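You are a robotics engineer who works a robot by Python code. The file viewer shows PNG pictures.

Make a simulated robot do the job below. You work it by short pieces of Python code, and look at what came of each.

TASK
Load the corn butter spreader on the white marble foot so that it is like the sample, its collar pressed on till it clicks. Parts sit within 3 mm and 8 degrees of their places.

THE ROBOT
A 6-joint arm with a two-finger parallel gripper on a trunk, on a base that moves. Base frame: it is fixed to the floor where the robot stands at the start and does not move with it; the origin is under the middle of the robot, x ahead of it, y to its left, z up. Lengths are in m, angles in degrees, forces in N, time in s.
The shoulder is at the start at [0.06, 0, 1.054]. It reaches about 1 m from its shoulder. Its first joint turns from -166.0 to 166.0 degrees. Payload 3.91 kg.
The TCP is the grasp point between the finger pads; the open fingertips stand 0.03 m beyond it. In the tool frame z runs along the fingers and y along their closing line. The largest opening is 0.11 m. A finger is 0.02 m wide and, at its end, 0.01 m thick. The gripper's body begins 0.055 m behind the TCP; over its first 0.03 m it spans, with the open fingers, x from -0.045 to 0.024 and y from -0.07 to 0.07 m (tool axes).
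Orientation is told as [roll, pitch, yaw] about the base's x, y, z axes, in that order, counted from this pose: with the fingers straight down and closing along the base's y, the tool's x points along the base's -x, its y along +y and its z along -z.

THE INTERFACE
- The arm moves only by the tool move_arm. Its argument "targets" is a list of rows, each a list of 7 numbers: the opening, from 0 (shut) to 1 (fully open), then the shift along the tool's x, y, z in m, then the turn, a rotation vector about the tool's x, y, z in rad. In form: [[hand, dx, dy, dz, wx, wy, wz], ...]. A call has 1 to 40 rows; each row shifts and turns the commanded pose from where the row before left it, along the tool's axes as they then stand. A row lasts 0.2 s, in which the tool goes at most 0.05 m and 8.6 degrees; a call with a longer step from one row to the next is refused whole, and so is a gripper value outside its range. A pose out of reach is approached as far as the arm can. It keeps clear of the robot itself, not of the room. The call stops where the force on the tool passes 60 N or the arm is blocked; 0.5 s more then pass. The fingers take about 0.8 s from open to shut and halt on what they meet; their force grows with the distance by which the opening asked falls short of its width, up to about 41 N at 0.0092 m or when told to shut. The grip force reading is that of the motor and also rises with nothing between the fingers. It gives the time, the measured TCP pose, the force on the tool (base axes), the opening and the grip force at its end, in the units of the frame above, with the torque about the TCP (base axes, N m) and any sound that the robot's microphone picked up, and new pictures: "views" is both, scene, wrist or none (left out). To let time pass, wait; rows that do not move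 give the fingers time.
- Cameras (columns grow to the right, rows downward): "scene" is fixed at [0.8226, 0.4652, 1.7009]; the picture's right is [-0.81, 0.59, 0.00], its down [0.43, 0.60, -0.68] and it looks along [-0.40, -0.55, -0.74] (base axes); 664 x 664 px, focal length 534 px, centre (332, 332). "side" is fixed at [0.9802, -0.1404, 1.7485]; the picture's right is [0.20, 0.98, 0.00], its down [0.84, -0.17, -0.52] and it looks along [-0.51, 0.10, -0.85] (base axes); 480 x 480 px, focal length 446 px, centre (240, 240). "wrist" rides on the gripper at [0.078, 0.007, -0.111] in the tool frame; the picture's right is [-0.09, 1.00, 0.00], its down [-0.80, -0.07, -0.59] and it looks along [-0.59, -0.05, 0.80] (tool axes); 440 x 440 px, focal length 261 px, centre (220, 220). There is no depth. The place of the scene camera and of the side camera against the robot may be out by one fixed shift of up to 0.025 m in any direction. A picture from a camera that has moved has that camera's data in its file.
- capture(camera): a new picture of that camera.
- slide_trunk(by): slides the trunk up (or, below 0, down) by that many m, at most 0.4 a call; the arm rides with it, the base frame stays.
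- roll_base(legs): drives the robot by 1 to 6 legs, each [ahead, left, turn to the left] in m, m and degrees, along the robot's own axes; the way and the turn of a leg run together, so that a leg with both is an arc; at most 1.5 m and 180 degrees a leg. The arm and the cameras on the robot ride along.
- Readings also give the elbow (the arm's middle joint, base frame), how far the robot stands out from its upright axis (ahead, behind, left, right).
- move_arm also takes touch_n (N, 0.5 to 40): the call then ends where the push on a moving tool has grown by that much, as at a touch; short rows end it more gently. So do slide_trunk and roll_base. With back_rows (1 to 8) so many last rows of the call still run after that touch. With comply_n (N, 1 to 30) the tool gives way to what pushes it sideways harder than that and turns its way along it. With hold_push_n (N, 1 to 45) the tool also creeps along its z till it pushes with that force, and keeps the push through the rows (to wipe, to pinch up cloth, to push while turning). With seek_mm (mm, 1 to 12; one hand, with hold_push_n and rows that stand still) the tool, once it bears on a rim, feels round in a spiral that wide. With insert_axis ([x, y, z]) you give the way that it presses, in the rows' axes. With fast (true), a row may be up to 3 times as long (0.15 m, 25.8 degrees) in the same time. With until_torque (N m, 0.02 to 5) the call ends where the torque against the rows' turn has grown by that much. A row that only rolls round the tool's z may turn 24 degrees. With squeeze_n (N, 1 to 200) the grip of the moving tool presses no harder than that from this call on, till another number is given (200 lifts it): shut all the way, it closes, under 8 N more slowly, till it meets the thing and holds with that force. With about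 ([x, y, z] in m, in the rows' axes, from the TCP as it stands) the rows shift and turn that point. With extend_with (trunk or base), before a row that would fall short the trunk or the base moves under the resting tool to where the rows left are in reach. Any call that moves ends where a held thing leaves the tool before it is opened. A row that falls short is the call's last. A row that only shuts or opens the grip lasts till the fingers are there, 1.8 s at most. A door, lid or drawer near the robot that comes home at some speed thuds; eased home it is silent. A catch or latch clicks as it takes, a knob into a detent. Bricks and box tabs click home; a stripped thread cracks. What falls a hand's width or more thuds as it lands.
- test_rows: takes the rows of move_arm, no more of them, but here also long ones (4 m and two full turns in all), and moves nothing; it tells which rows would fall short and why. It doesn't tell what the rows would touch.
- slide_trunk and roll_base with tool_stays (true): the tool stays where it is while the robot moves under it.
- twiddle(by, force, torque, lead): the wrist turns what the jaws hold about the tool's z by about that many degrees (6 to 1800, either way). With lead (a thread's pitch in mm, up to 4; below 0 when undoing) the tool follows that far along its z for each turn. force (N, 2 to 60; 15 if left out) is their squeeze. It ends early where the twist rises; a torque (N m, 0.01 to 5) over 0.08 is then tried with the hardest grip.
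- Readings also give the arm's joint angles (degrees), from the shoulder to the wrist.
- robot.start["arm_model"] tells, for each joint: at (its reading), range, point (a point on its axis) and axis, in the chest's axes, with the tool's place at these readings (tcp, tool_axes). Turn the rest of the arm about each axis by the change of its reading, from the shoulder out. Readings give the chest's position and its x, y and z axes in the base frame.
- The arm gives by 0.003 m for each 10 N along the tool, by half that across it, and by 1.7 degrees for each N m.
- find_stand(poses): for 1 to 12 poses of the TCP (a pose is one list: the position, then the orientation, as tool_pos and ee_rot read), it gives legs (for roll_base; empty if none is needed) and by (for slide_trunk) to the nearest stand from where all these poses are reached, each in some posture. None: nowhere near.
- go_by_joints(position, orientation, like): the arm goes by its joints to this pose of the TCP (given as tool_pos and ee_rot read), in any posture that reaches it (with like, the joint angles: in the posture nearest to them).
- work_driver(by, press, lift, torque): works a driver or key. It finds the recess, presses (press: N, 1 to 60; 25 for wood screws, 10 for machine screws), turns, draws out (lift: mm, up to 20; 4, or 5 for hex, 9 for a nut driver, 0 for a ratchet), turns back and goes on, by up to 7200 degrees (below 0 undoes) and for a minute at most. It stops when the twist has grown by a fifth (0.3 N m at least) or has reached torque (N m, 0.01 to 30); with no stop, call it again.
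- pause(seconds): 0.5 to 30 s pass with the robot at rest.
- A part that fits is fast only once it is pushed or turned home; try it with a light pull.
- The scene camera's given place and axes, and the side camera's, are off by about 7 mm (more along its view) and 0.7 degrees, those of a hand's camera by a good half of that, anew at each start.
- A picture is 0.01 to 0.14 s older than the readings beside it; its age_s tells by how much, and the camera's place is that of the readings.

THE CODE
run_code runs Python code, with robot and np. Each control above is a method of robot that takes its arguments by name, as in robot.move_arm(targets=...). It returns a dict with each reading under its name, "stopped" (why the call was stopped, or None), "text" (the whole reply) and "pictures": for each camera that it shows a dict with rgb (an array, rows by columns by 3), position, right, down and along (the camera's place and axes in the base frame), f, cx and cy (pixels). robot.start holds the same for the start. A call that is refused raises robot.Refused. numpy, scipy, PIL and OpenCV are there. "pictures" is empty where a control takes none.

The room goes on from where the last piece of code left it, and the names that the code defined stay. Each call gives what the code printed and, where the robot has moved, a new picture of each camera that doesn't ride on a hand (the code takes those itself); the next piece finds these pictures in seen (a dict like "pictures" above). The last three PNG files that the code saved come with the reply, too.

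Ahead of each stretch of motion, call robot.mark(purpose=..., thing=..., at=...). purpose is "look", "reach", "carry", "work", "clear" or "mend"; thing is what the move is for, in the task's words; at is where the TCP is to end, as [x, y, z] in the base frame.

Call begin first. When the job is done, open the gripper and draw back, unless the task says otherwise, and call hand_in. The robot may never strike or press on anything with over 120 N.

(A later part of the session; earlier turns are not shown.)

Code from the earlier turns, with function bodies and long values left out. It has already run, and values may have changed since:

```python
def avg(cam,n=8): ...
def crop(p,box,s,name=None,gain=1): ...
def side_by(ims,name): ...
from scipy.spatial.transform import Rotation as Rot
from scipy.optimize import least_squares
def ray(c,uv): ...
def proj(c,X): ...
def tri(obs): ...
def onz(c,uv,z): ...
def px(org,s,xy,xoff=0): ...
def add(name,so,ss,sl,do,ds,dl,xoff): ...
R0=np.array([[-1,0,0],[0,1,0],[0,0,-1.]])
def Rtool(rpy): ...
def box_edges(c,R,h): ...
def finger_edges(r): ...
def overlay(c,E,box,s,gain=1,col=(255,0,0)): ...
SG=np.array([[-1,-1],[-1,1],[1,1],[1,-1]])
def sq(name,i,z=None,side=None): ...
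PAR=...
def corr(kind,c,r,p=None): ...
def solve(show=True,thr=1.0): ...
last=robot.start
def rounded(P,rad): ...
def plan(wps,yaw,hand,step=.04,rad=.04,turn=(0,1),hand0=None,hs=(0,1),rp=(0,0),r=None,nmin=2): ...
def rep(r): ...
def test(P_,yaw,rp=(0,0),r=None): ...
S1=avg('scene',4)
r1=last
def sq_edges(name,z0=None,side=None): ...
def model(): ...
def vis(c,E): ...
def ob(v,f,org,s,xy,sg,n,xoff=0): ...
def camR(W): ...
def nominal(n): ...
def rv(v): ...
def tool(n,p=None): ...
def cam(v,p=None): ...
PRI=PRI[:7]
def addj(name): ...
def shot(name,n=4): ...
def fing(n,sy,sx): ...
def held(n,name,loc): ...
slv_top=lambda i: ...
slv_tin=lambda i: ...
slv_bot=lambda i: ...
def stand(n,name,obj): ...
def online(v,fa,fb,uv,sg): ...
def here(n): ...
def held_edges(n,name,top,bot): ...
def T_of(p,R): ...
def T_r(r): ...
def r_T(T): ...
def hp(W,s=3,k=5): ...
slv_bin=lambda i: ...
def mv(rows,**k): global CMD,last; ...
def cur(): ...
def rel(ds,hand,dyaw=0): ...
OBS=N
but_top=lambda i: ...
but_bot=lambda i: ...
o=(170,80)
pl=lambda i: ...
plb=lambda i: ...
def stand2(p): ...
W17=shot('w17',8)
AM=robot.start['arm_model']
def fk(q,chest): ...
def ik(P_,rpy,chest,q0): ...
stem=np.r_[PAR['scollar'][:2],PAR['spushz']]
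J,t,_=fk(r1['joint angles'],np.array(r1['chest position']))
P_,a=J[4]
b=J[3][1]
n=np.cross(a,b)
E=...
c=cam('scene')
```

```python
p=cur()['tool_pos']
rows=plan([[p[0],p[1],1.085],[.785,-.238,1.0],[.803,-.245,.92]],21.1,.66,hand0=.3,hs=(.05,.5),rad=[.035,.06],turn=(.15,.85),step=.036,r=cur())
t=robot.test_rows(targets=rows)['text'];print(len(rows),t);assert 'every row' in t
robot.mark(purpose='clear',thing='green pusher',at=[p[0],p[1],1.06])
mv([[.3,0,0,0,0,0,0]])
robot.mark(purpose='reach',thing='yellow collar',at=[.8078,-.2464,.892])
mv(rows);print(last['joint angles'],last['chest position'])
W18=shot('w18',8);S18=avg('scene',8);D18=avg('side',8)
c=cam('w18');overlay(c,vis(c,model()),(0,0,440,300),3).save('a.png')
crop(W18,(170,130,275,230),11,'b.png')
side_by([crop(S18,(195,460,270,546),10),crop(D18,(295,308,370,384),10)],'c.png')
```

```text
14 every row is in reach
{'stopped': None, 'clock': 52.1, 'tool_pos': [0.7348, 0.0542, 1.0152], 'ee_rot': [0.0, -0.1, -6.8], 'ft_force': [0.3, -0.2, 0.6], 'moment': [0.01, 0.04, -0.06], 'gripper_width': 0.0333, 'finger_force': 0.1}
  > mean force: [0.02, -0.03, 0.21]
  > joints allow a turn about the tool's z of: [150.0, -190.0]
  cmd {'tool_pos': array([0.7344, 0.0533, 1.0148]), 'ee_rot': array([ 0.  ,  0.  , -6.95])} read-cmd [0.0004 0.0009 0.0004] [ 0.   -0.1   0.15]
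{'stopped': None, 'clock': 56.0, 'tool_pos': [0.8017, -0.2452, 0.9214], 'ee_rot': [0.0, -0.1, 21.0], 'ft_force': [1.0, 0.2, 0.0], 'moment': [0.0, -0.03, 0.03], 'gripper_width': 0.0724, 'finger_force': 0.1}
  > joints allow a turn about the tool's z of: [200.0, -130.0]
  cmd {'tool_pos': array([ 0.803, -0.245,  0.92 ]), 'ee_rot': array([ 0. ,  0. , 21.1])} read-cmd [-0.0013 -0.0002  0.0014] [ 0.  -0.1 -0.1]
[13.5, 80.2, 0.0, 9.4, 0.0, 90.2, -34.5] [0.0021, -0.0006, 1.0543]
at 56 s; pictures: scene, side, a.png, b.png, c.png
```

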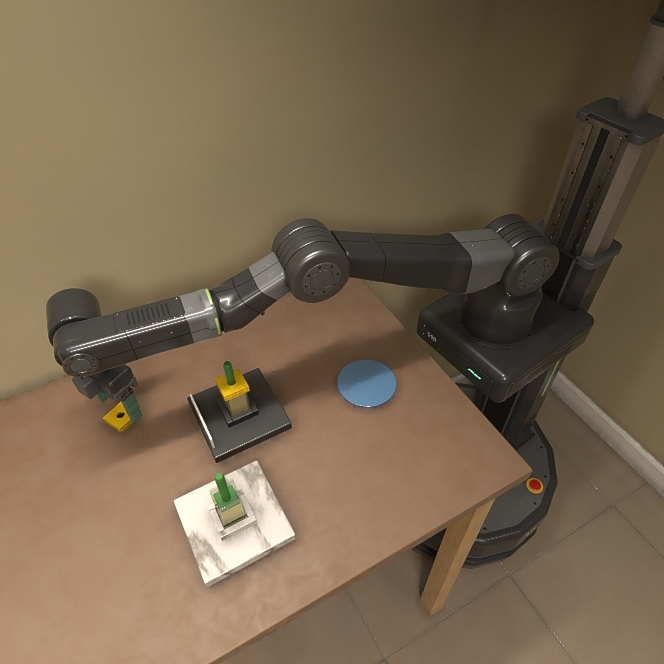

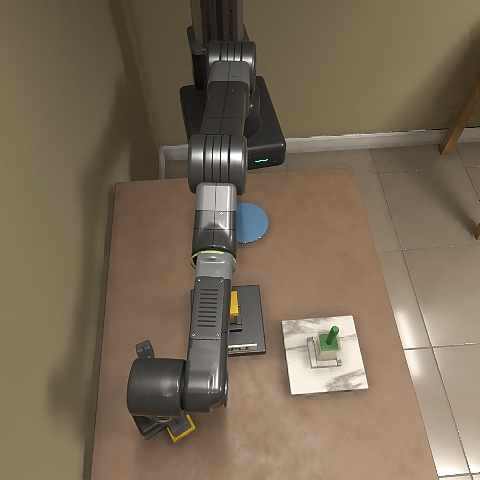

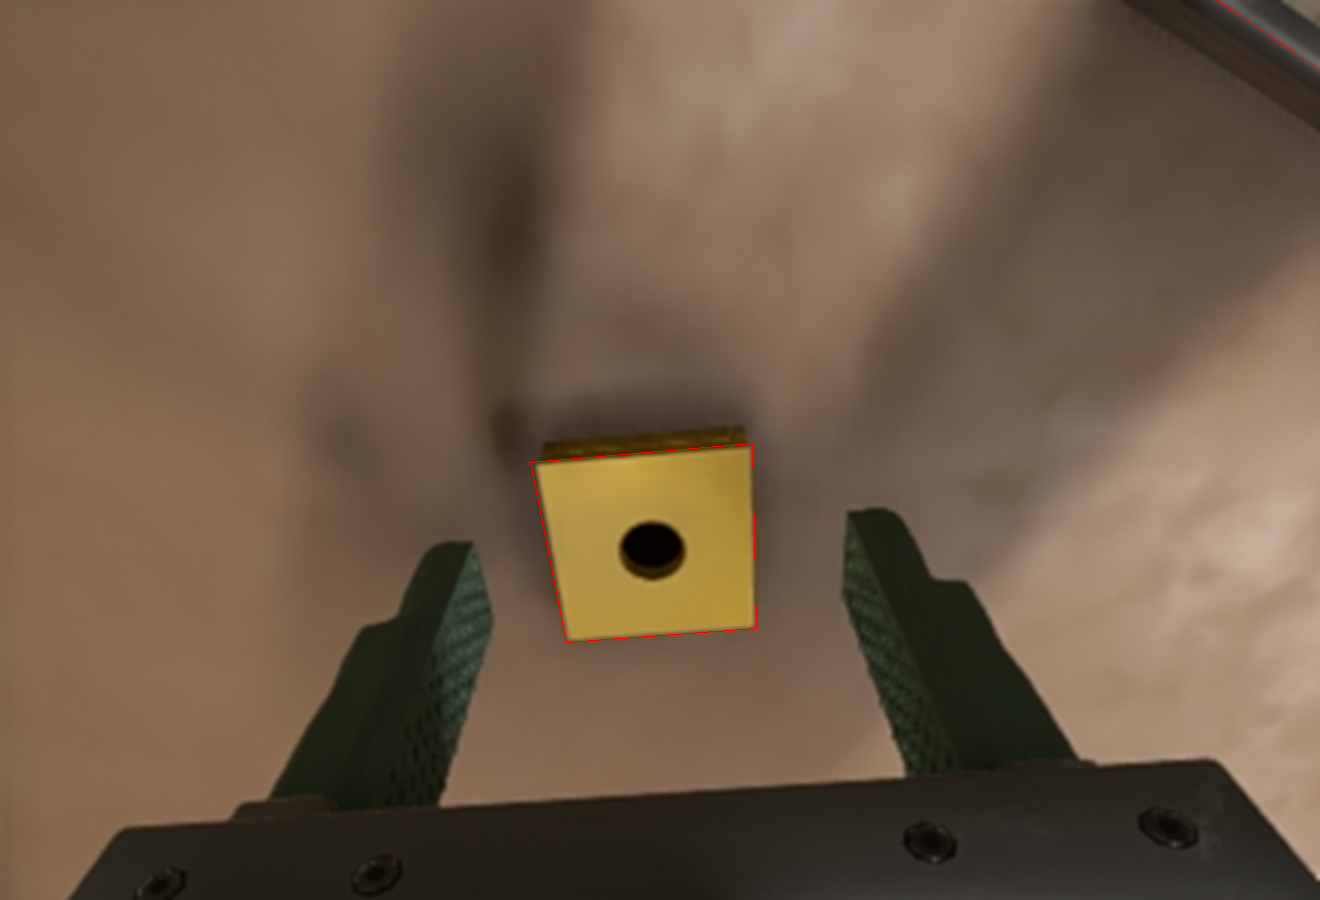

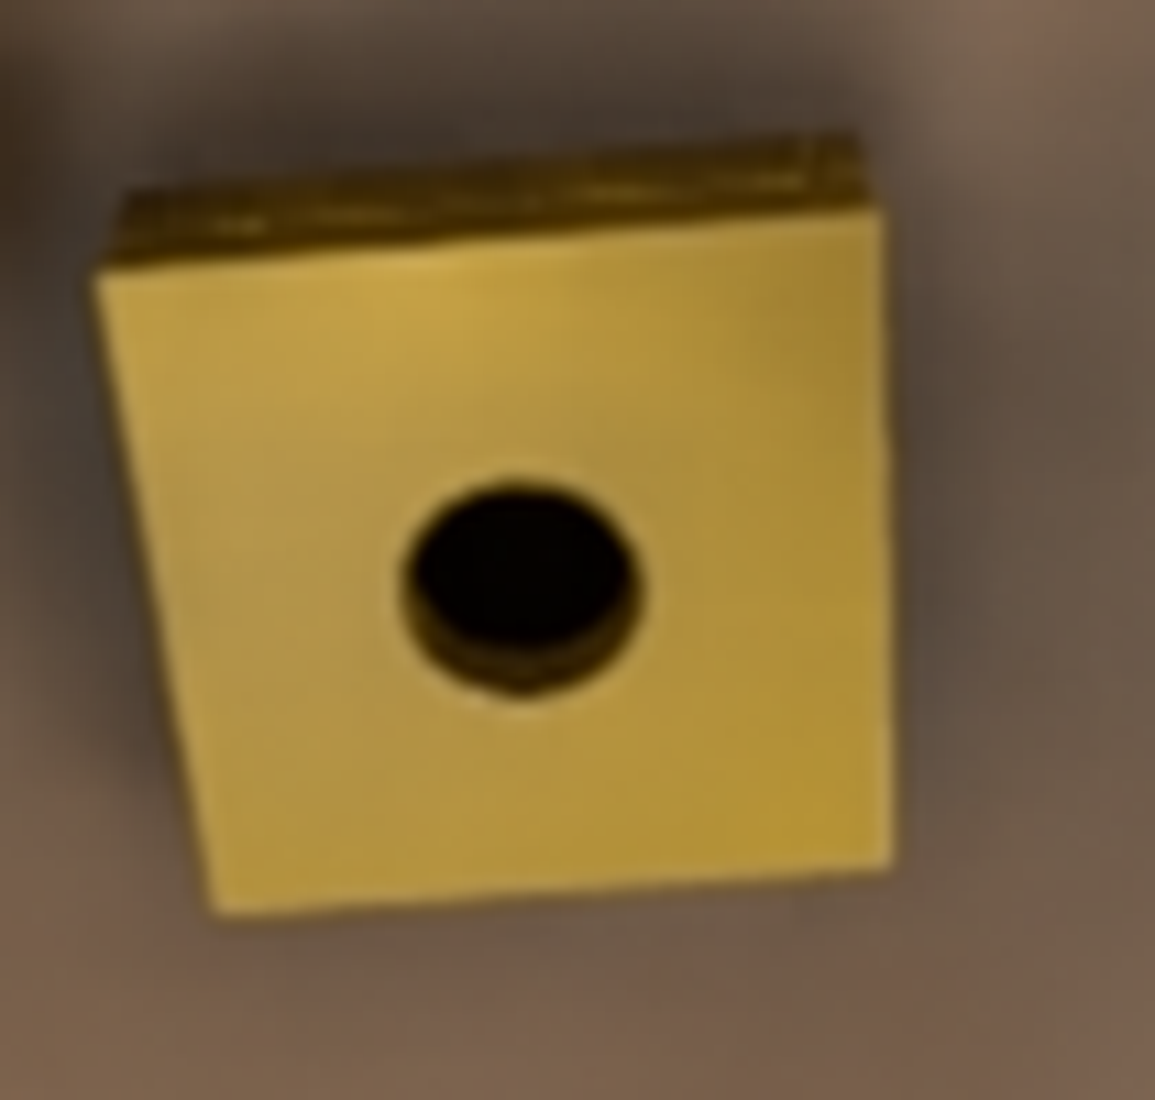

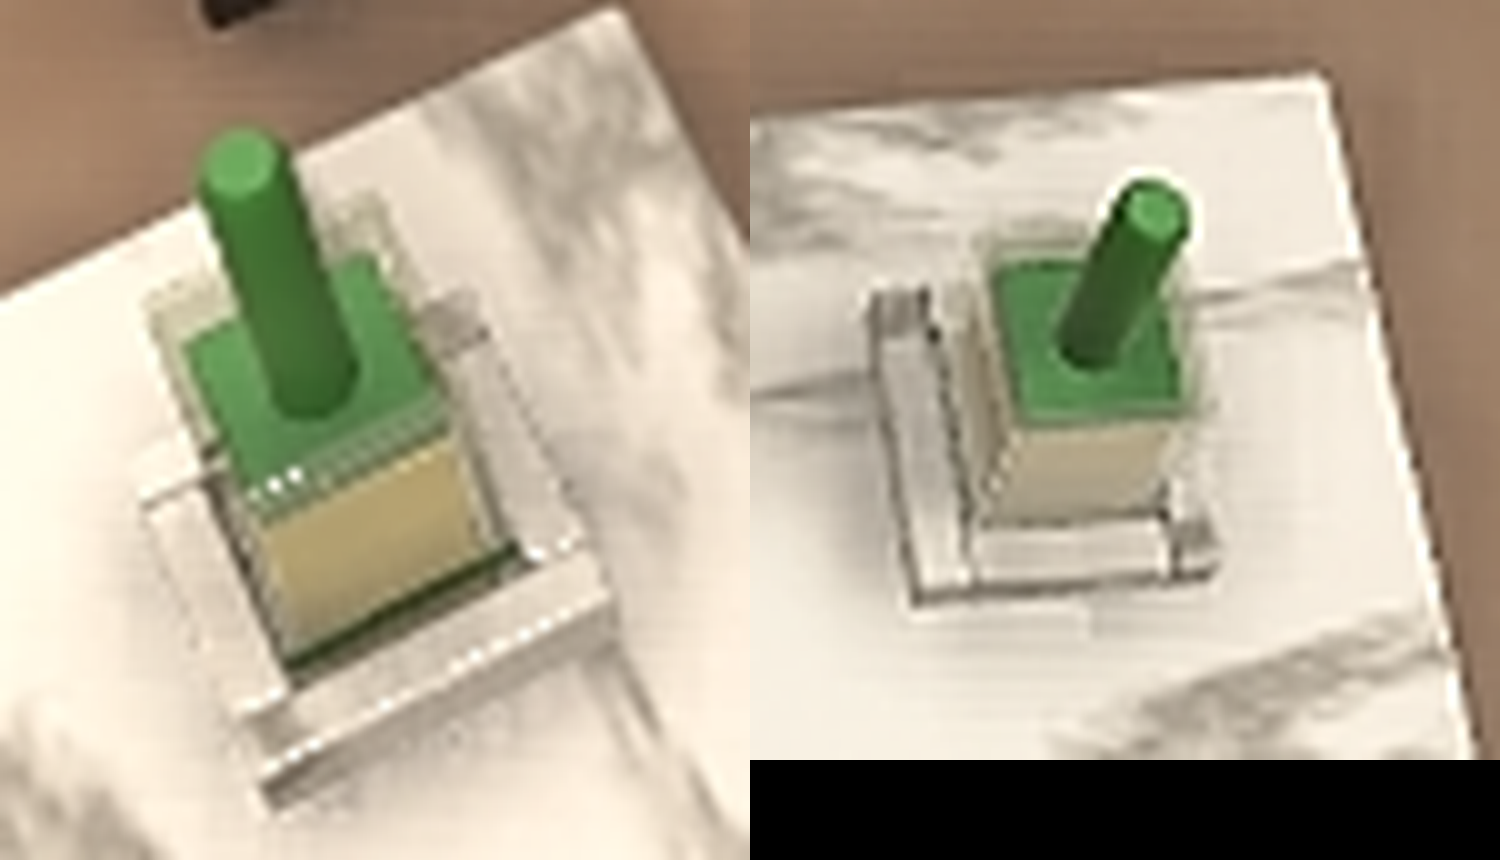

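```python
PAR['col_fix']=np.array([.0467]);N=[]
for v,f,uv,s,n in OBS:
    if n in('collar0','collar1','collar2','collar3'): f=sq('collar',int(n[-1]),side='col_fix')
    N.append((v,f,uv,s,n))
OBS=N;o=(170,130)
for i,xy in enumerate([(89,272),(888,207),(896,869),(209,921)]): ob('w18',sq('collar',i),o,11,xy,.35,f'c{i}')
for i,xy in enumerate([(123,190),(860,128)]): ob('w18',sq('collar',i,'tablez'),o,11,xy,.4,f'cb{i}')
ob('w18',lambda p:p['collar'][:3],o,11,(523,590),.5,'chole')
PAR['stem2']=np.array([.735,.0533,1.014])
ob('scene',lambda p:p['stem2'],(195,460),10,(242,163),.3,'st');ob('side',lambda p:p['stem2'],(295,308),10,(1153,208),.3,'st',750)
solve(show=('collar','tablez','stem2','j_w18','spushz','scollar','sfoot','marble','wrist','fing'))
h=here('w18');print(h,cur())
d=np.r_[PAR['collar'][:2],PAR['tablez'][0]+.033]-h['tool_pos'];print(d)
g=cur()['tool_pos']+d;yw=np.degrees(PAR['collar'][3]);print(g,yw)
rows=plan([g+[0,0,.01],g],yw,.56,hand0=.66,step=.012,rad=.008,r=cur())
print(robot.test_rows(targets=rows)['text'])
```

```text
cost 102.60863195703138 638
wrist [ 0.0003 -0.0019  0.0026 -0.3281  0.1103 -0.0382] +- [0.0005 0.0003 0.0009 0.0865 0.1167 0.084 ]
fing [0.0095 0.0007 0.0299] +- [0.0002 0.0002 0.0007]
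collar [ 0.8079 -0.2464  0.8731 20.8306  0.0457] +- [0.0005 0.0005 0.001  0.2277 0.0003]
scollar [ 0.6267 -0.1219  0.964  -6.6652  0.0469] +- [0.0005 0.0004 0.0011 0.3824 0.0004]
marble [ 0.7352  0.0535  0.8785 -6.9153  0.1484] +- [0.0004 0.0004 0.0011 0.1114 0.0004]
sfoot [ 0.6268 -0.1219  0.879  -7.0044  0.1474] +- [0.0004 0.0004 0.001  0.131  0.0003]
spushz [1.0166] +- [0.0012]
tablez [0.8597] +- [0.001]
j_w18 [-0.0001 -0.0001 -0.0001 -0.0062  0.0222  0.0265] +- [0.0005 0.0005 0.0007 0.1453 0.1455 0.1436]
stem2 [0.7352 0.0531 1.015 ] +- [0.0006 0.0006 0.0013]
  res w4 hbi3 [-1.0889  0.1675]
  res w4 hbi2 [1.1579 0.5599]
  res w3 sf2 [-0.9637 -0.4352]
  res w16 so3 [0.79   0.9705]
{'tool_pos': array([ 0.8018, -0.2459,  0.9208]), 'ee_rot': array([ 0.0189, -0.1032, 20.9715])} {'tool_pos': array([ 0.803, -0.245,  0.92 ]), 'ee_rot': array([ 0. ,  0. , 21.1])}
[ 0.0061 -0.0005 -0.0281]
[ 0.8091 -0.2455  0.8919] 20.83060275612087
every row is in reach
at 56 s; pictures: scene, side
```

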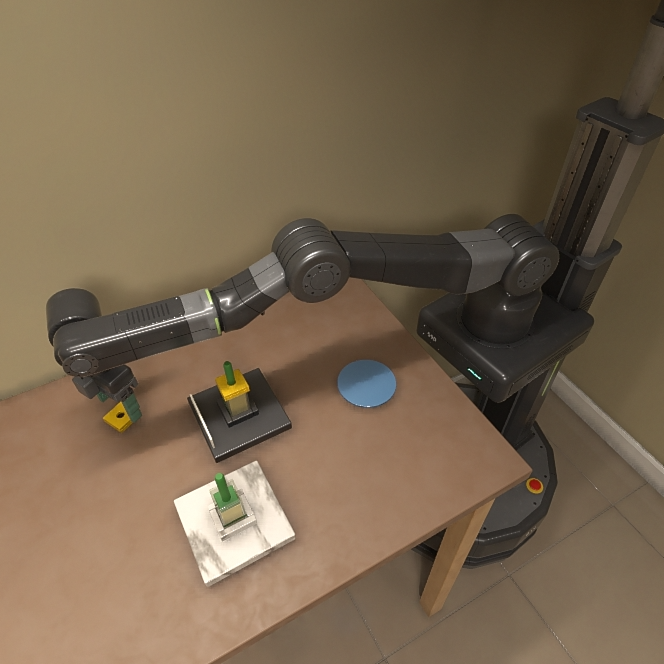

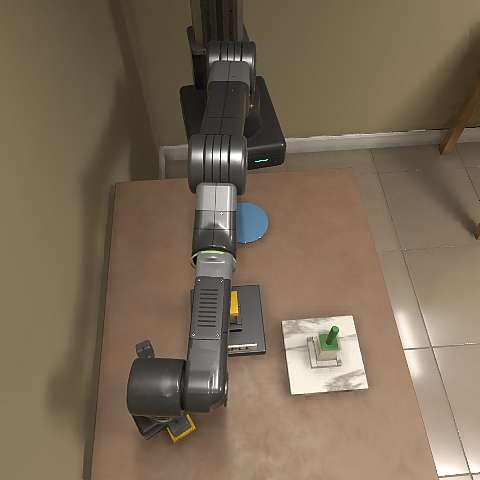

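```python
mv(rows)
mv([[0,0,0,0,0,0,0]],squeeze_n=36)
W19=shot('w19',6)
robot.mark(purpose='carry',thing='yellow collar, over the pusher stem onto the sleeve',at=[.735,.0533,.99])
mv(plan([g+[0,0,.008],g+[-.006,.002,.026]],yw,0,step=.014,rad=.008,r=cur()))
W20=shot('w20',6)
side_by([crop(W19,(165,140,280,250),6,gain=1.3),crop(W20,(165,140,280,250),6,gain=1.3)],'a.png')
crop(W20,(170,150,275,245),11,'b.png',gain=1.2)
```

```text
{'stopped': None, 'clock': 57.3, 'tool_pos': [0.8079, -0.2445, 0.8942], 'ee_rot': [-0.1, -0.1, 21.0], 'ft_force': [-0.2, -0.1, 0.1], 'moment': [0.0, -0.03, -0.02], 'gripper_width': 0.0618, 'finger_force': 0.0}
  > joints allow a turn about the tool's z of: [200.0, -130.0]
  cmd {'tool_pos': array([ 0.8091, -0.2455,  0.8919]), 'ee_rot': array([ 0.    ,  0.    , 20.8306])} read-cmd [-0.0012  0.001   0.0023] [-0.1    -0.1     0.1694]
{'stopped': None, 'clock': 58.2, 'tool_pos': [0.8081, -0.2449, 0.894], 'ee_rot': [0.1, 0.0, 21.0], 'ft_force': [0.0, 0.3, -0.9], 'moment': [0.0, -0.01, 0.01], 'gripper_width': 0.0448, 'finger_force': 31.9}
  > mean force: [-0.21, 0.05, 0.02]
  > joints allow a turn about the tool's z of: [200.0, -130.0]
  cmd {'tool_pos': array([ 0.8091, -0.2455,  0.8919]), 'ee_rot': array([ 0.    ,  0.    , 20.8306])} read-cmd [-0.001   0.0006  0.0021] [0.1    0.     0.1694]
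{'stopped': None, 'clock': 59.4, 'tool_pos': [0.8032, -0.2437, 0.92], 'ee_rot': [0.1, 0.0, 21.0], 'ft_force': [-0.1, 0.9, -0.3], 'moment': [0.0, 0.02, 0.02], 'gripper_width': 0.0448, 'finger_force': 31.7}
  > joints allow a turn about the tool's z of: [200.0, -130.0]
  cmd {'tool_pos': array([ 0.8031, -0.2435,  0.9179]), 'ee_rot': array([ 0.    ,  0.    , 20.8306])} read-cmd [ 0.0001 -0.0002  0.0021] [0.1    0.     0.1694]
at 59 s; pictures: scene, side, a.png, b.png
```

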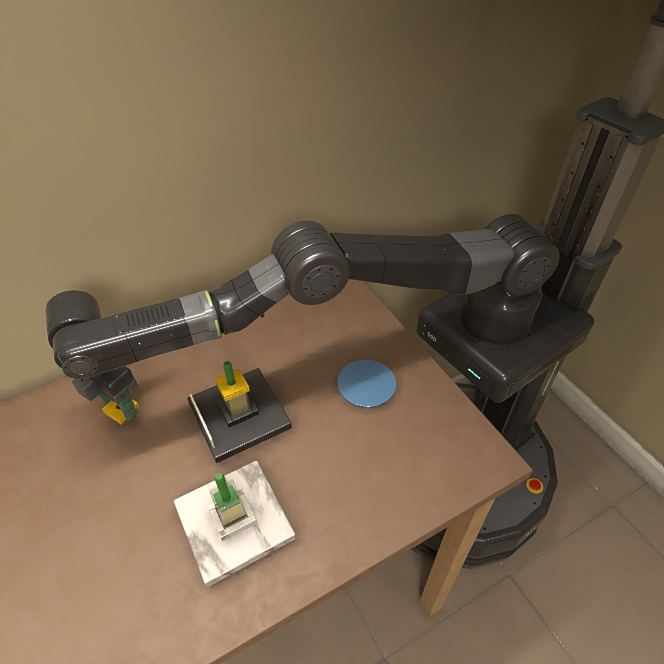

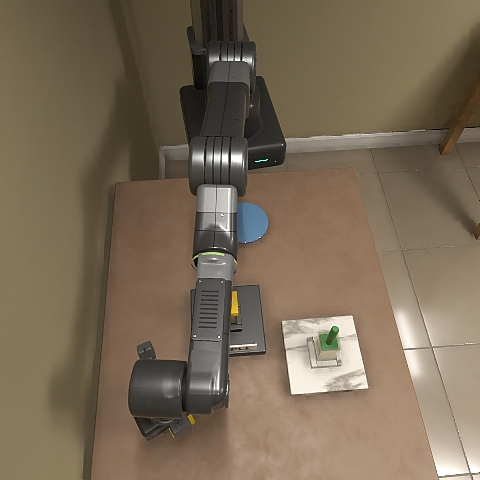

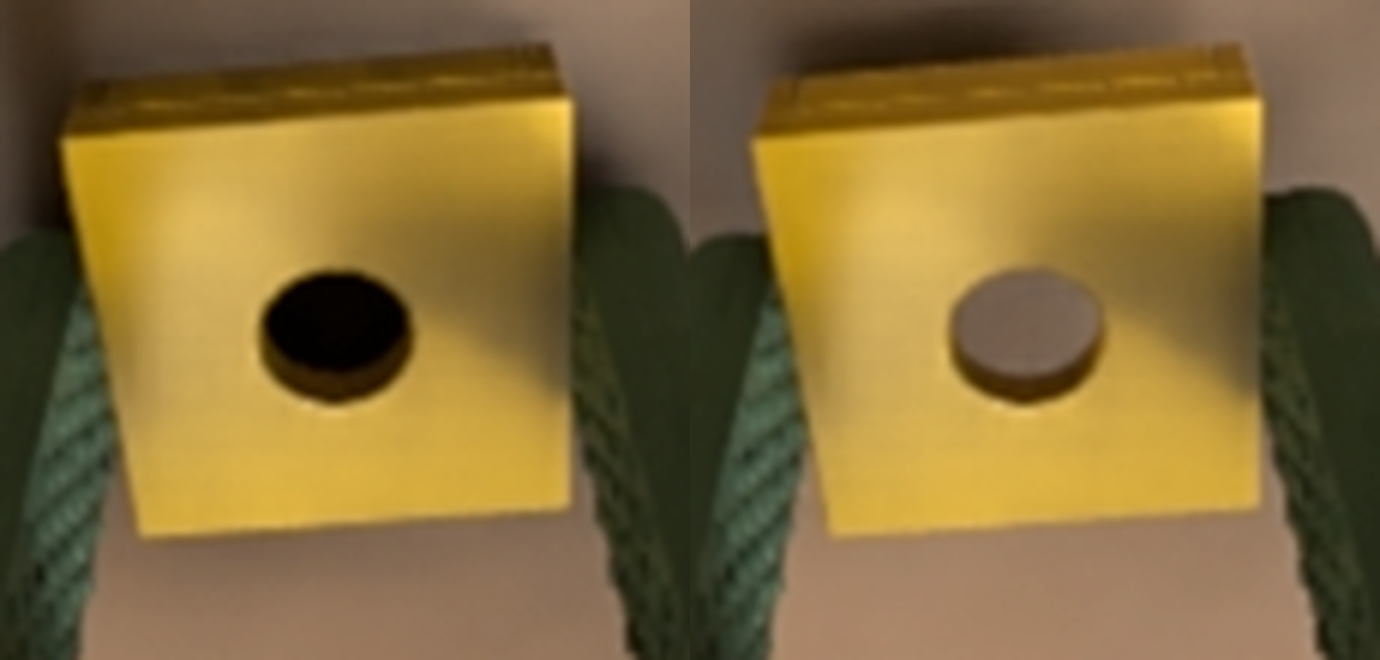

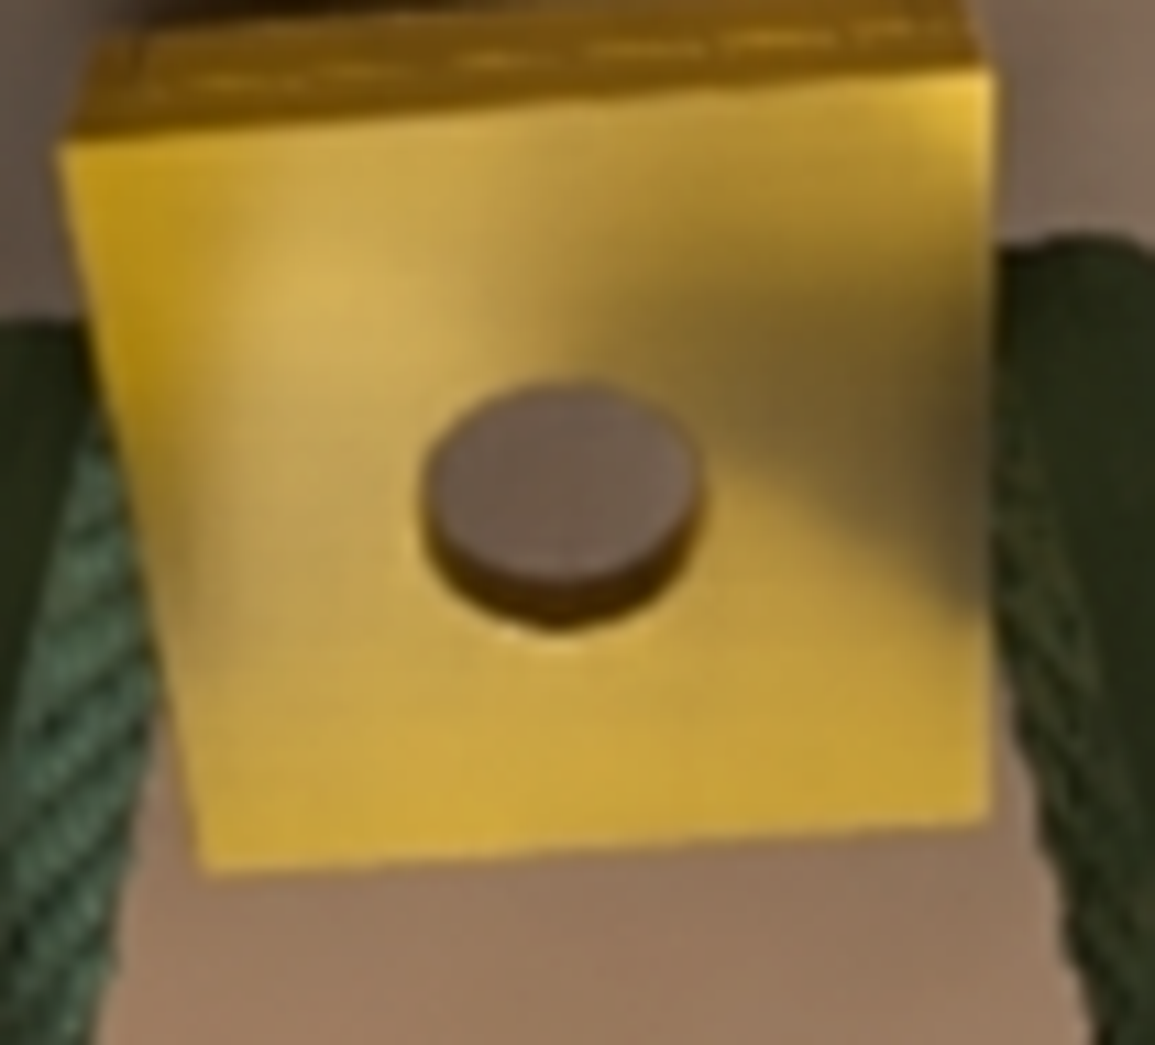

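```python
PAR['h_col']=np.array([0,0,-.02,0,0,0.]);o=(170,150)
col_top=lambda i:(lambda p:np.r_[SG[i]*p['collar'][4]/2,0])
col_bot=lambda i:(lambda p:np.r_[SG[i]*p['collar'][4]/2,p['tablez'][0]-p['collar'][2]])
for i,xy in enumerate([(53,143),(1001,65),(993,821),(200,881)]): ob('w20',held('w20','h_col',col_top(i)),o,11,xy,.35,f'h{i}')
for i,xy in enumerate([(773,80),(1242,41)]): ob('w20',held('w20','h_col',col_bot(i)),(165,140),6,xy,.5,f'hb{i}',690)
PRI.append(stand('w19','h_col','collar'))
solve(show=('h_col','collar','slv2','stem2'),thr=1.3)
e=Rot.from_euler('z',-6.9,degrees=True).apply(PAR['h_col'][:3]);tx,ty=np.array([.7354,.0532])-e[:2];print(tx,ty)
rows=plan([[.762,-.17,1.09],[tx,ty,1.09],[tx,ty,1.055]],-7.0,0,rad=[.1,.045],step=.036,turn=(.05,.85),r=cur())
t=robot.test_rows(targets=rows)['text'];print(len(rows),t);assert 'every row' in t
mv(rows)
W21=shot('w21',12)
c=cam('w21');E=vis(c,sq_edges('slv2')+sq_edges('sockin',side=PAR['sock_out'][0])+held_edges('w21','h_col',col_top,col_bot))
overlay(c,E,(160,70,280,240),7).save('a.png')
crop(W21,(170,80,270,170),12,'b.png')
```

```text
cost 105.3446960935122 668
collar [ 0.8079 -0.2464  0.8731 20.8415  0.0457] +- [0.0005 0.0005 0.001  0.2268 0.0003]
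slv2 [ 0.7348  0.0533  0.9574 -6.9176  0.0383] +- [0.0004 0.0004 0.0011 0.3113 0.0002]
stem2 [0.7352 0.0531 1.015 ] +- [0.0006 0.0006 0.0013]
h_col [-0.001   0.0001 -0.0202 -0.1455 -0.0299 -0.0483] +- [0.0005 0.0001 0.001  0.2095 0.2114 0.1338]
0.7364072197510647 0.05298090666048981
14 every row is in reach
{'stopped': None, 'clock': 63.2, 'tool_pos': [0.7345, 0.0522, 1.0591], 'ee_rot': [-0.1, -0.1, -6.8], 'ft_force': [0.0, -0.4, -0.6], 'moment': [0.01, 0.02, 0.01], 'gripper_width': 0.0448, 'finger_force': 31.9}
  > joints allow a turn about the tool's z of: [150.0, -190.0]
  cmd {'tool_pos': array([0.7364, 0.053 , 1.055 ]), 'ee_rot': array([ 0.,  0., -7.])} read-cmd [-0.0019 -0.0008  0.0041] [-0.1 -0.1  0.2]
at 63 s; pictures: scene, side, a.png, b.png
```

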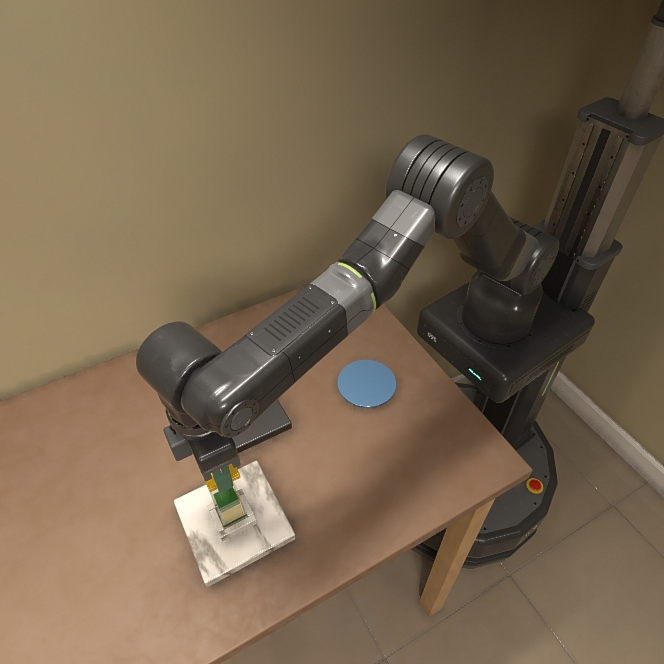

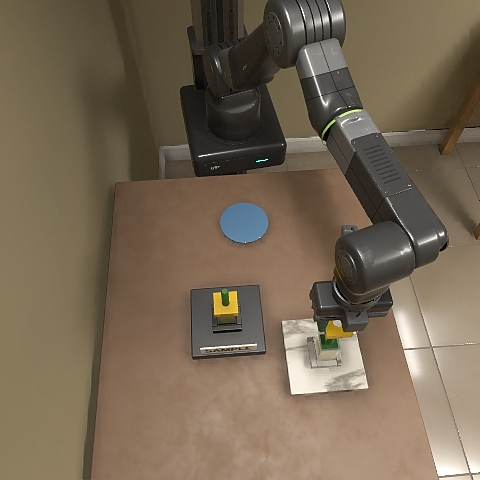

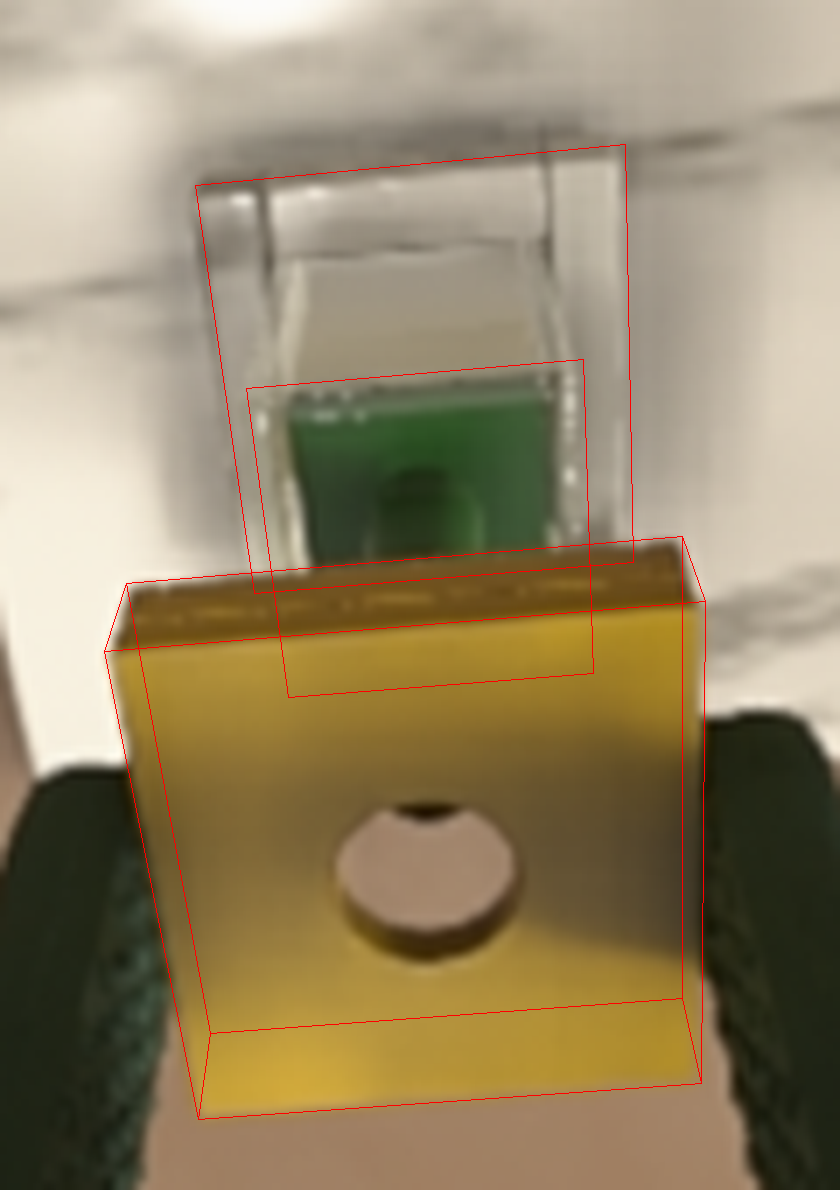

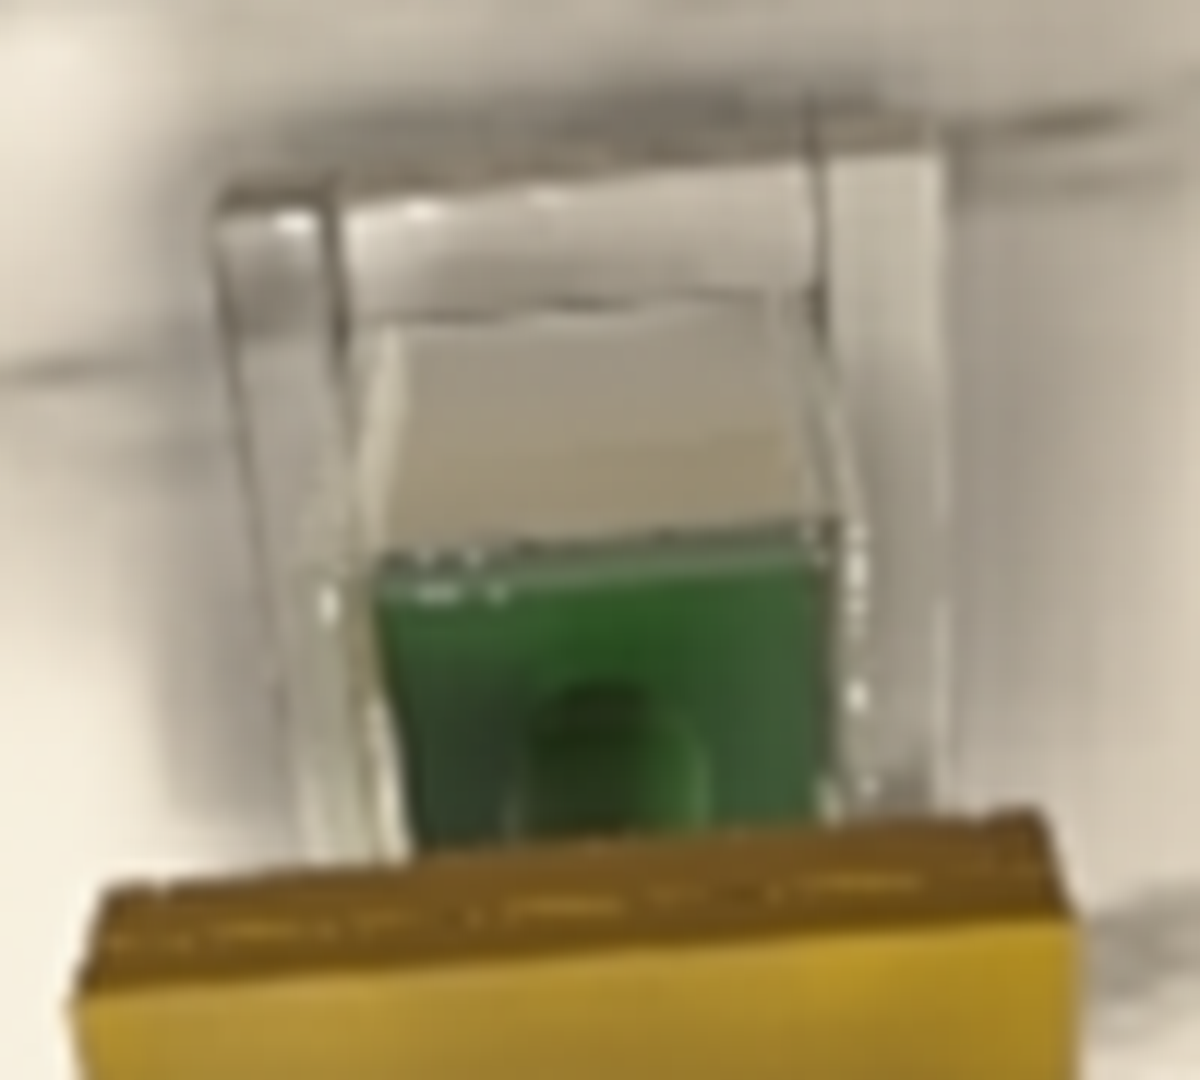

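```python
o=(170,80)
for i,xy in enumerate([(209,217),(949,146)]): ob('w21',sq('sockin',i,side='sock_out'),o,12,xy,.4,f'so{i}')
for i,xy in enumerate([(342,331),(823,287)]): ob('w21',sq('sockin',i),o,12,xy,.5,f'si{i}')
for i,xy in enumerate([(287,568),(868,516)]): ob('w21',sq('slv2',i),o,12,xy,.7,f's{i}')
online('w21',sq('slv2',0),sq('slv2',1),px(o,12,(600,539)),.3)
online('w21',sq('slv2',0,side='slv_in'),sq('slv2',1,side='slv_in'),px(o,12,(600,587)),.4)
solve(show=('h_col','slv2','stem2','j_w21'),thr=1.3)
t=held('w21','h_col',lambda p:np.zeros(3))(PAR)
print('vs stem',t-PAR['stem2'],'vs sleeve',t-PAR['slv2'][:3],here('w21'),cur())
def circ(c,r): 
    C=[c+r*np.array([np.cos(u),np.sin(u),0]) for u in np.linspace(0,2*np.pi,33)];return list(zip(C,C[1:]))
c=cam('w21');E=vis(c,model()+circ(PAR['stem2'],.005)+circ(PAR['stem2']-[0,0,.004],.0067)+circ(t,.0075)+sq_edges('slv2'))
overlay(c,E,(110,40,330,240),6).save('a.png')
```

```text
cost 108.18159402645031 688
slv2 [ 0.7349  0.0531  0.9575 -6.9131  0.0383] +- [0.0004 0.0003 0.0011 0.3017 0.0002]
stem2 [0.7353 0.053  1.0151] +- [0.0006 0.0006 0.0013]
h_col [-0.001   0.0001 -0.0202 -0.1436 -0.0282 -0.0512] +- [0.0005 0.0001 0.001  0.2095 0.2113 0.1339]
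j_w21 [-0.0008  0.0007 -0.0003  0.0308  0.0456 -0.0074] +- [0.0004 0.0004 0.0007 0.1326 0.1292 0.1413]
vs stem [-0.0024  0.0006  0.0232] vs sleeve [-0.002   0.0004  0.0808] {'tool_pos': array([0.7339, 0.0533, 1.0584]), 'ee_rot': array([-0.0731, -0.0427, -6.8571])} {'tool_pos': array([0.7364, 0.053 , 1.055 ]), 'ee_rot': array([ 0.,  0., -7.])}
at 63 s; pictures: a.png
```

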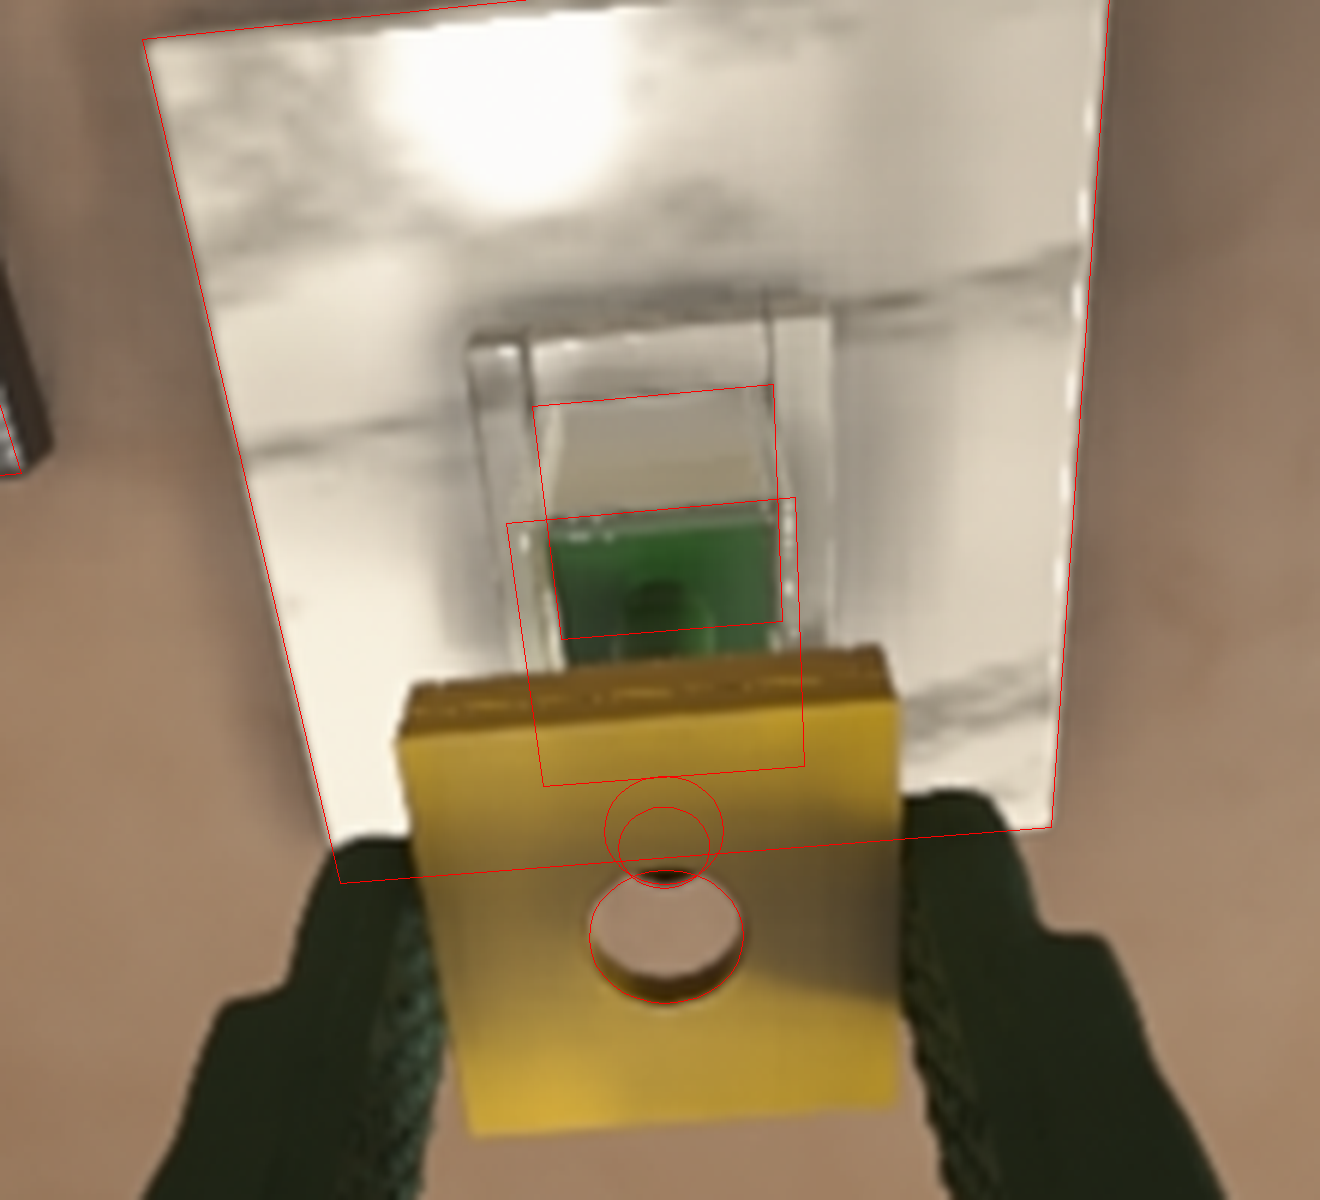

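```python
mv(rel([(.001,-.0002,-.003),(.001,-.0002,-.004),(0,0,-.004),(0,0,-.004),(0,0,-.004)]+[(0,0,-.005)]*8+[(0,0,-.003)],0),touch_n=3)
W22=shot('w22',12)
c=cam('w22');E=vis(c,sq_edges('slv2',PAR['marble'][2])+sq_edges('sockin',side=PAR['sock_out'][0])+held_edges('w22','h_col',col_top,col_bot)+circ(PAR['stem2'],.005))
overlay(c,E,(160,90,280,275),6).save('a.png')
crop(W22,(168,100,275,190),11,'b.png')
```

```text
{'stopped': None, 'clock': 66.4, 'tool_pos': [0.7376, 0.0515, 0.9954], 'ee_rot': [-0.1, -0.1, -6.8], 'ft_force': [-0.2, -0.5, 0.3], 'moment': [-0.02, 0.01, 0.0], 'gripper_width': 0.0448, 'finger_force': 31.8}
  > joints allow a turn about the tool's z of: [150.0, -190.0]
  cmd {'tool_pos': array([0.7384, 0.0526, 0.993 ]), 'ee_rot': array([ 0.,  0., -7.])} read-cmd [-0.0008 -0.0011  0.0024] [-0.1 -0.1  0.2]
at 66 s; pictures: scene, side, a.png, b.png
```

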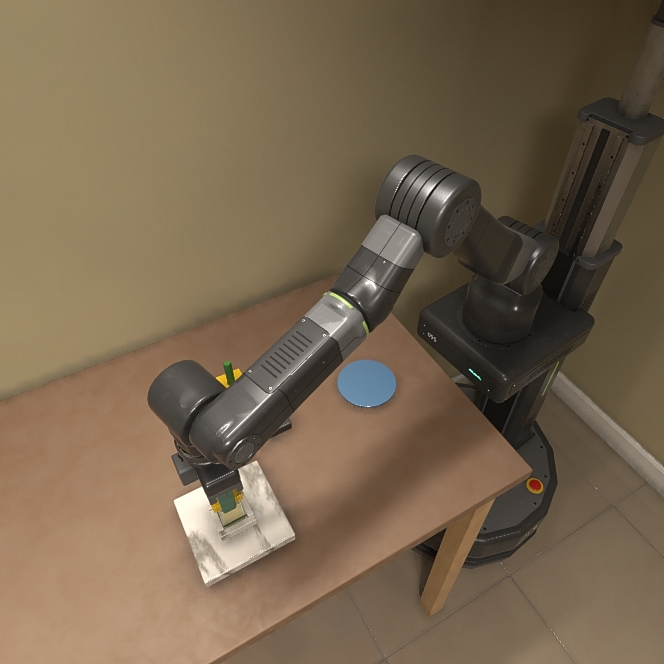

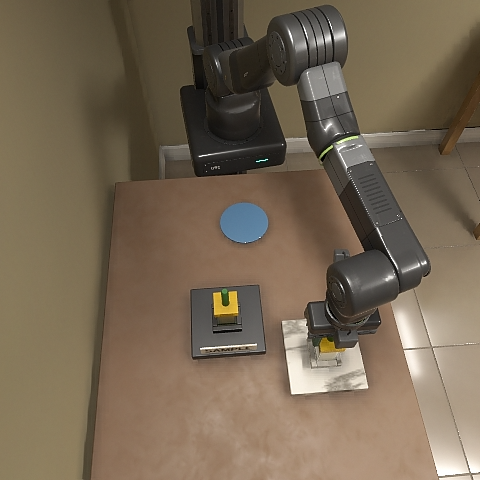

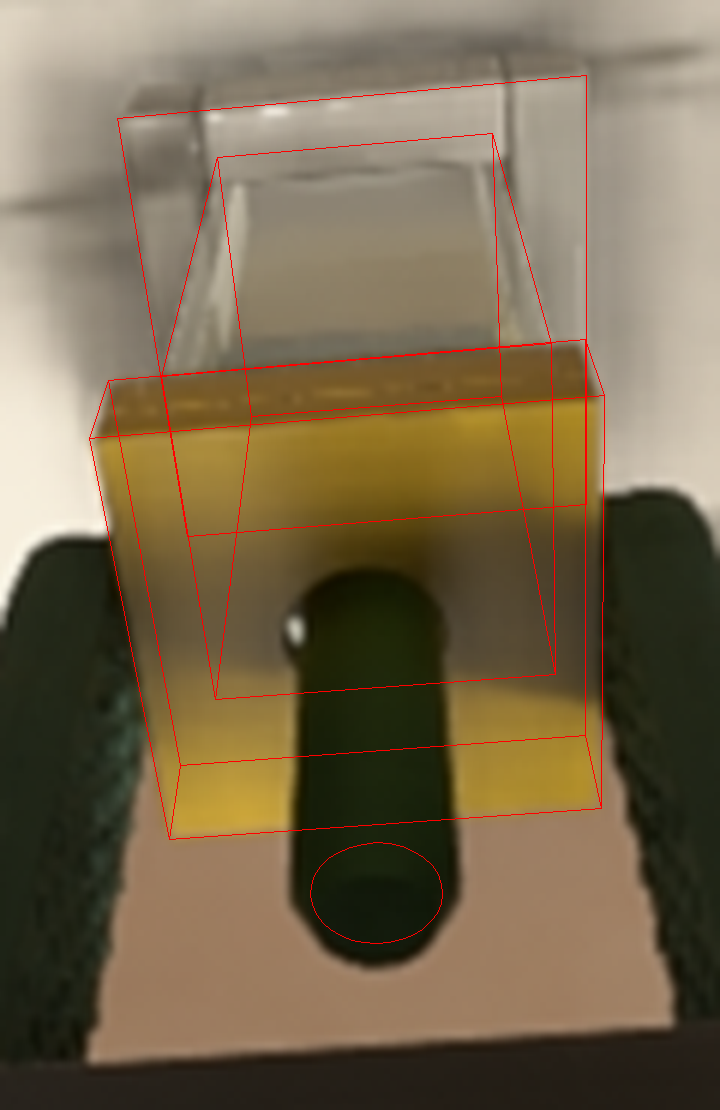

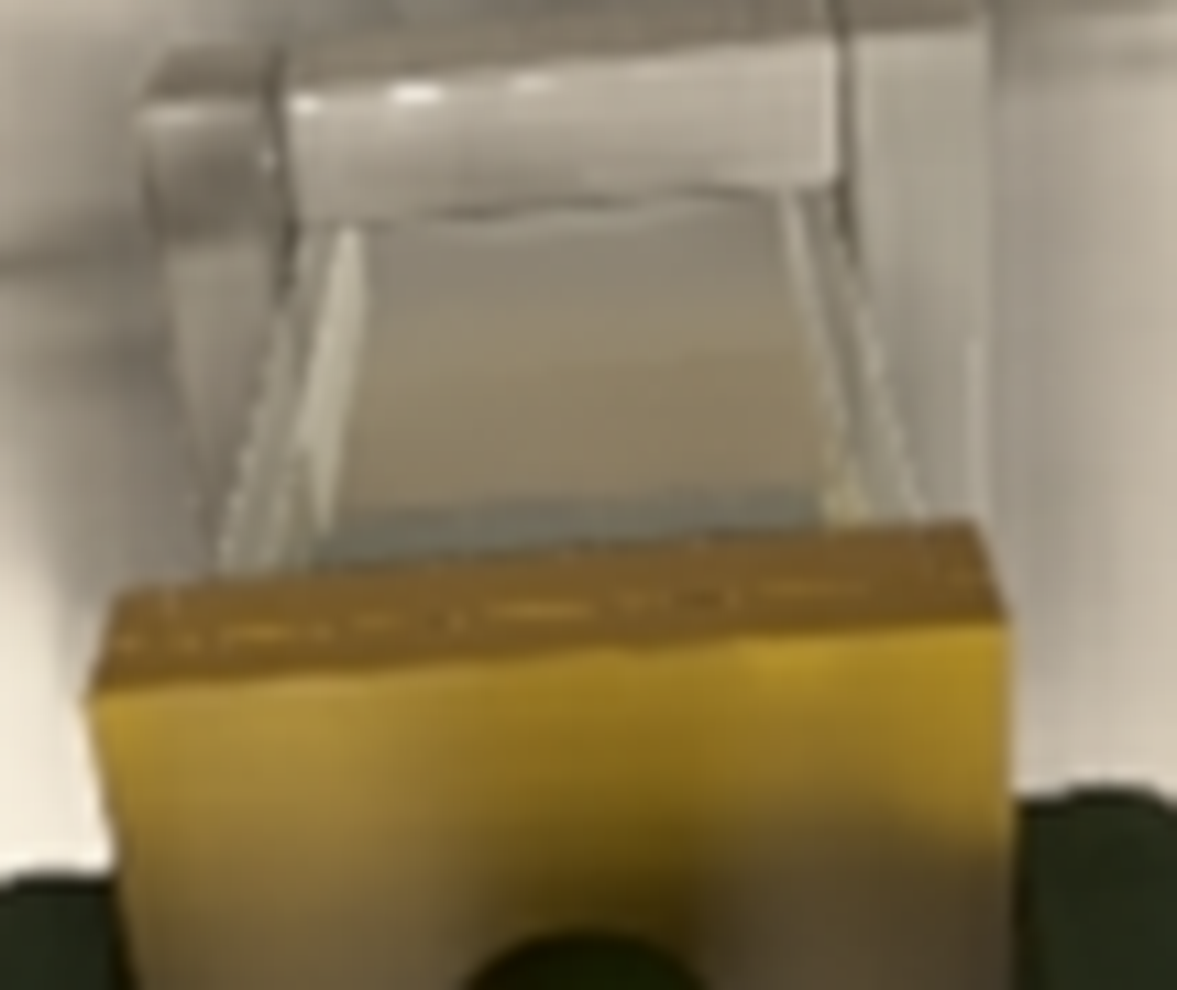

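```python
o=(168,100)
for i,xy in enumerate([(128,107),(992,27)]): ob('w22',sq('sockin',i,side='sock_out'),o,11,xy,.4,f'so{i}')
for i,xy in enumerate([(284,233),(847,183)]): ob('w22',sq('sockin',i),o,11,xy,.5,f'si{i}')
zb=lambda p:p['marble'][2]
online('w22',sq('slv2',0),sq('slv2',0,zb),px(o,11,(216,550)),.4)
online('w22',sq('slv2',1),sq('slv2',1,zb),px(o,11,(925,500)),.4)
ob('w22',lambda p:p['stem2'],(160,90),6,(376,916),1.0,'st')
solve(show=('h_col','slv2','stem2','j_w22','wrist'),thr=1.3)
t=held('w22','h_col',lambda p:np.zeros(3))(PAR)
print('vs stem',t-PAR['stem2'],'vs sleeve',t-PAR['slv2'][:3],here('w22'),cur())
```

```text
cost 111.75737242133383 706
wrist [ 0.0002 -0.0019  0.0027 -0.3312  0.1185 -0.0409] +- [0.0005 0.0003 0.0009 0.0837 0.1114 0.0792]
slv2 [ 0.7348  0.0532  0.9577 -6.9113  0.0383] +- [0.0004 0.0003 0.0011 0.3004 0.0002]
stem2 [0.7356 0.0529 1.0163] +- [0.0005 0.0004 0.0011]
h_col [-0.0011  0.0001 -0.0202 -0.1432 -0.0314 -0.0532] +- [0.0005 0.0001 0.001  0.2095 0.2114 0.1339]
j_w22 [ 0.0002 -0.0001 -0.0005 -0.006  -0.0624  0.0053] +- [0.0004 0.0003 0.0006 0.125  0.1417 0.1391]
vs stem [ 0.0014 -0.0009 -0.0417] vs sleeve [ 0.0022 -0.0012  0.0168] {'tool_pos': array([0.738 , 0.0518, 0.9947]), 'ee_rot': array([-0.1139, -0.1632, -6.8525])} {'tool_pos': array([0.7384, 0.0526, 0.993 ]), 'ee_rot': array([ 0.,  0., -7.])}
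at 66 s; pictures: none, as the robot has not moved
```

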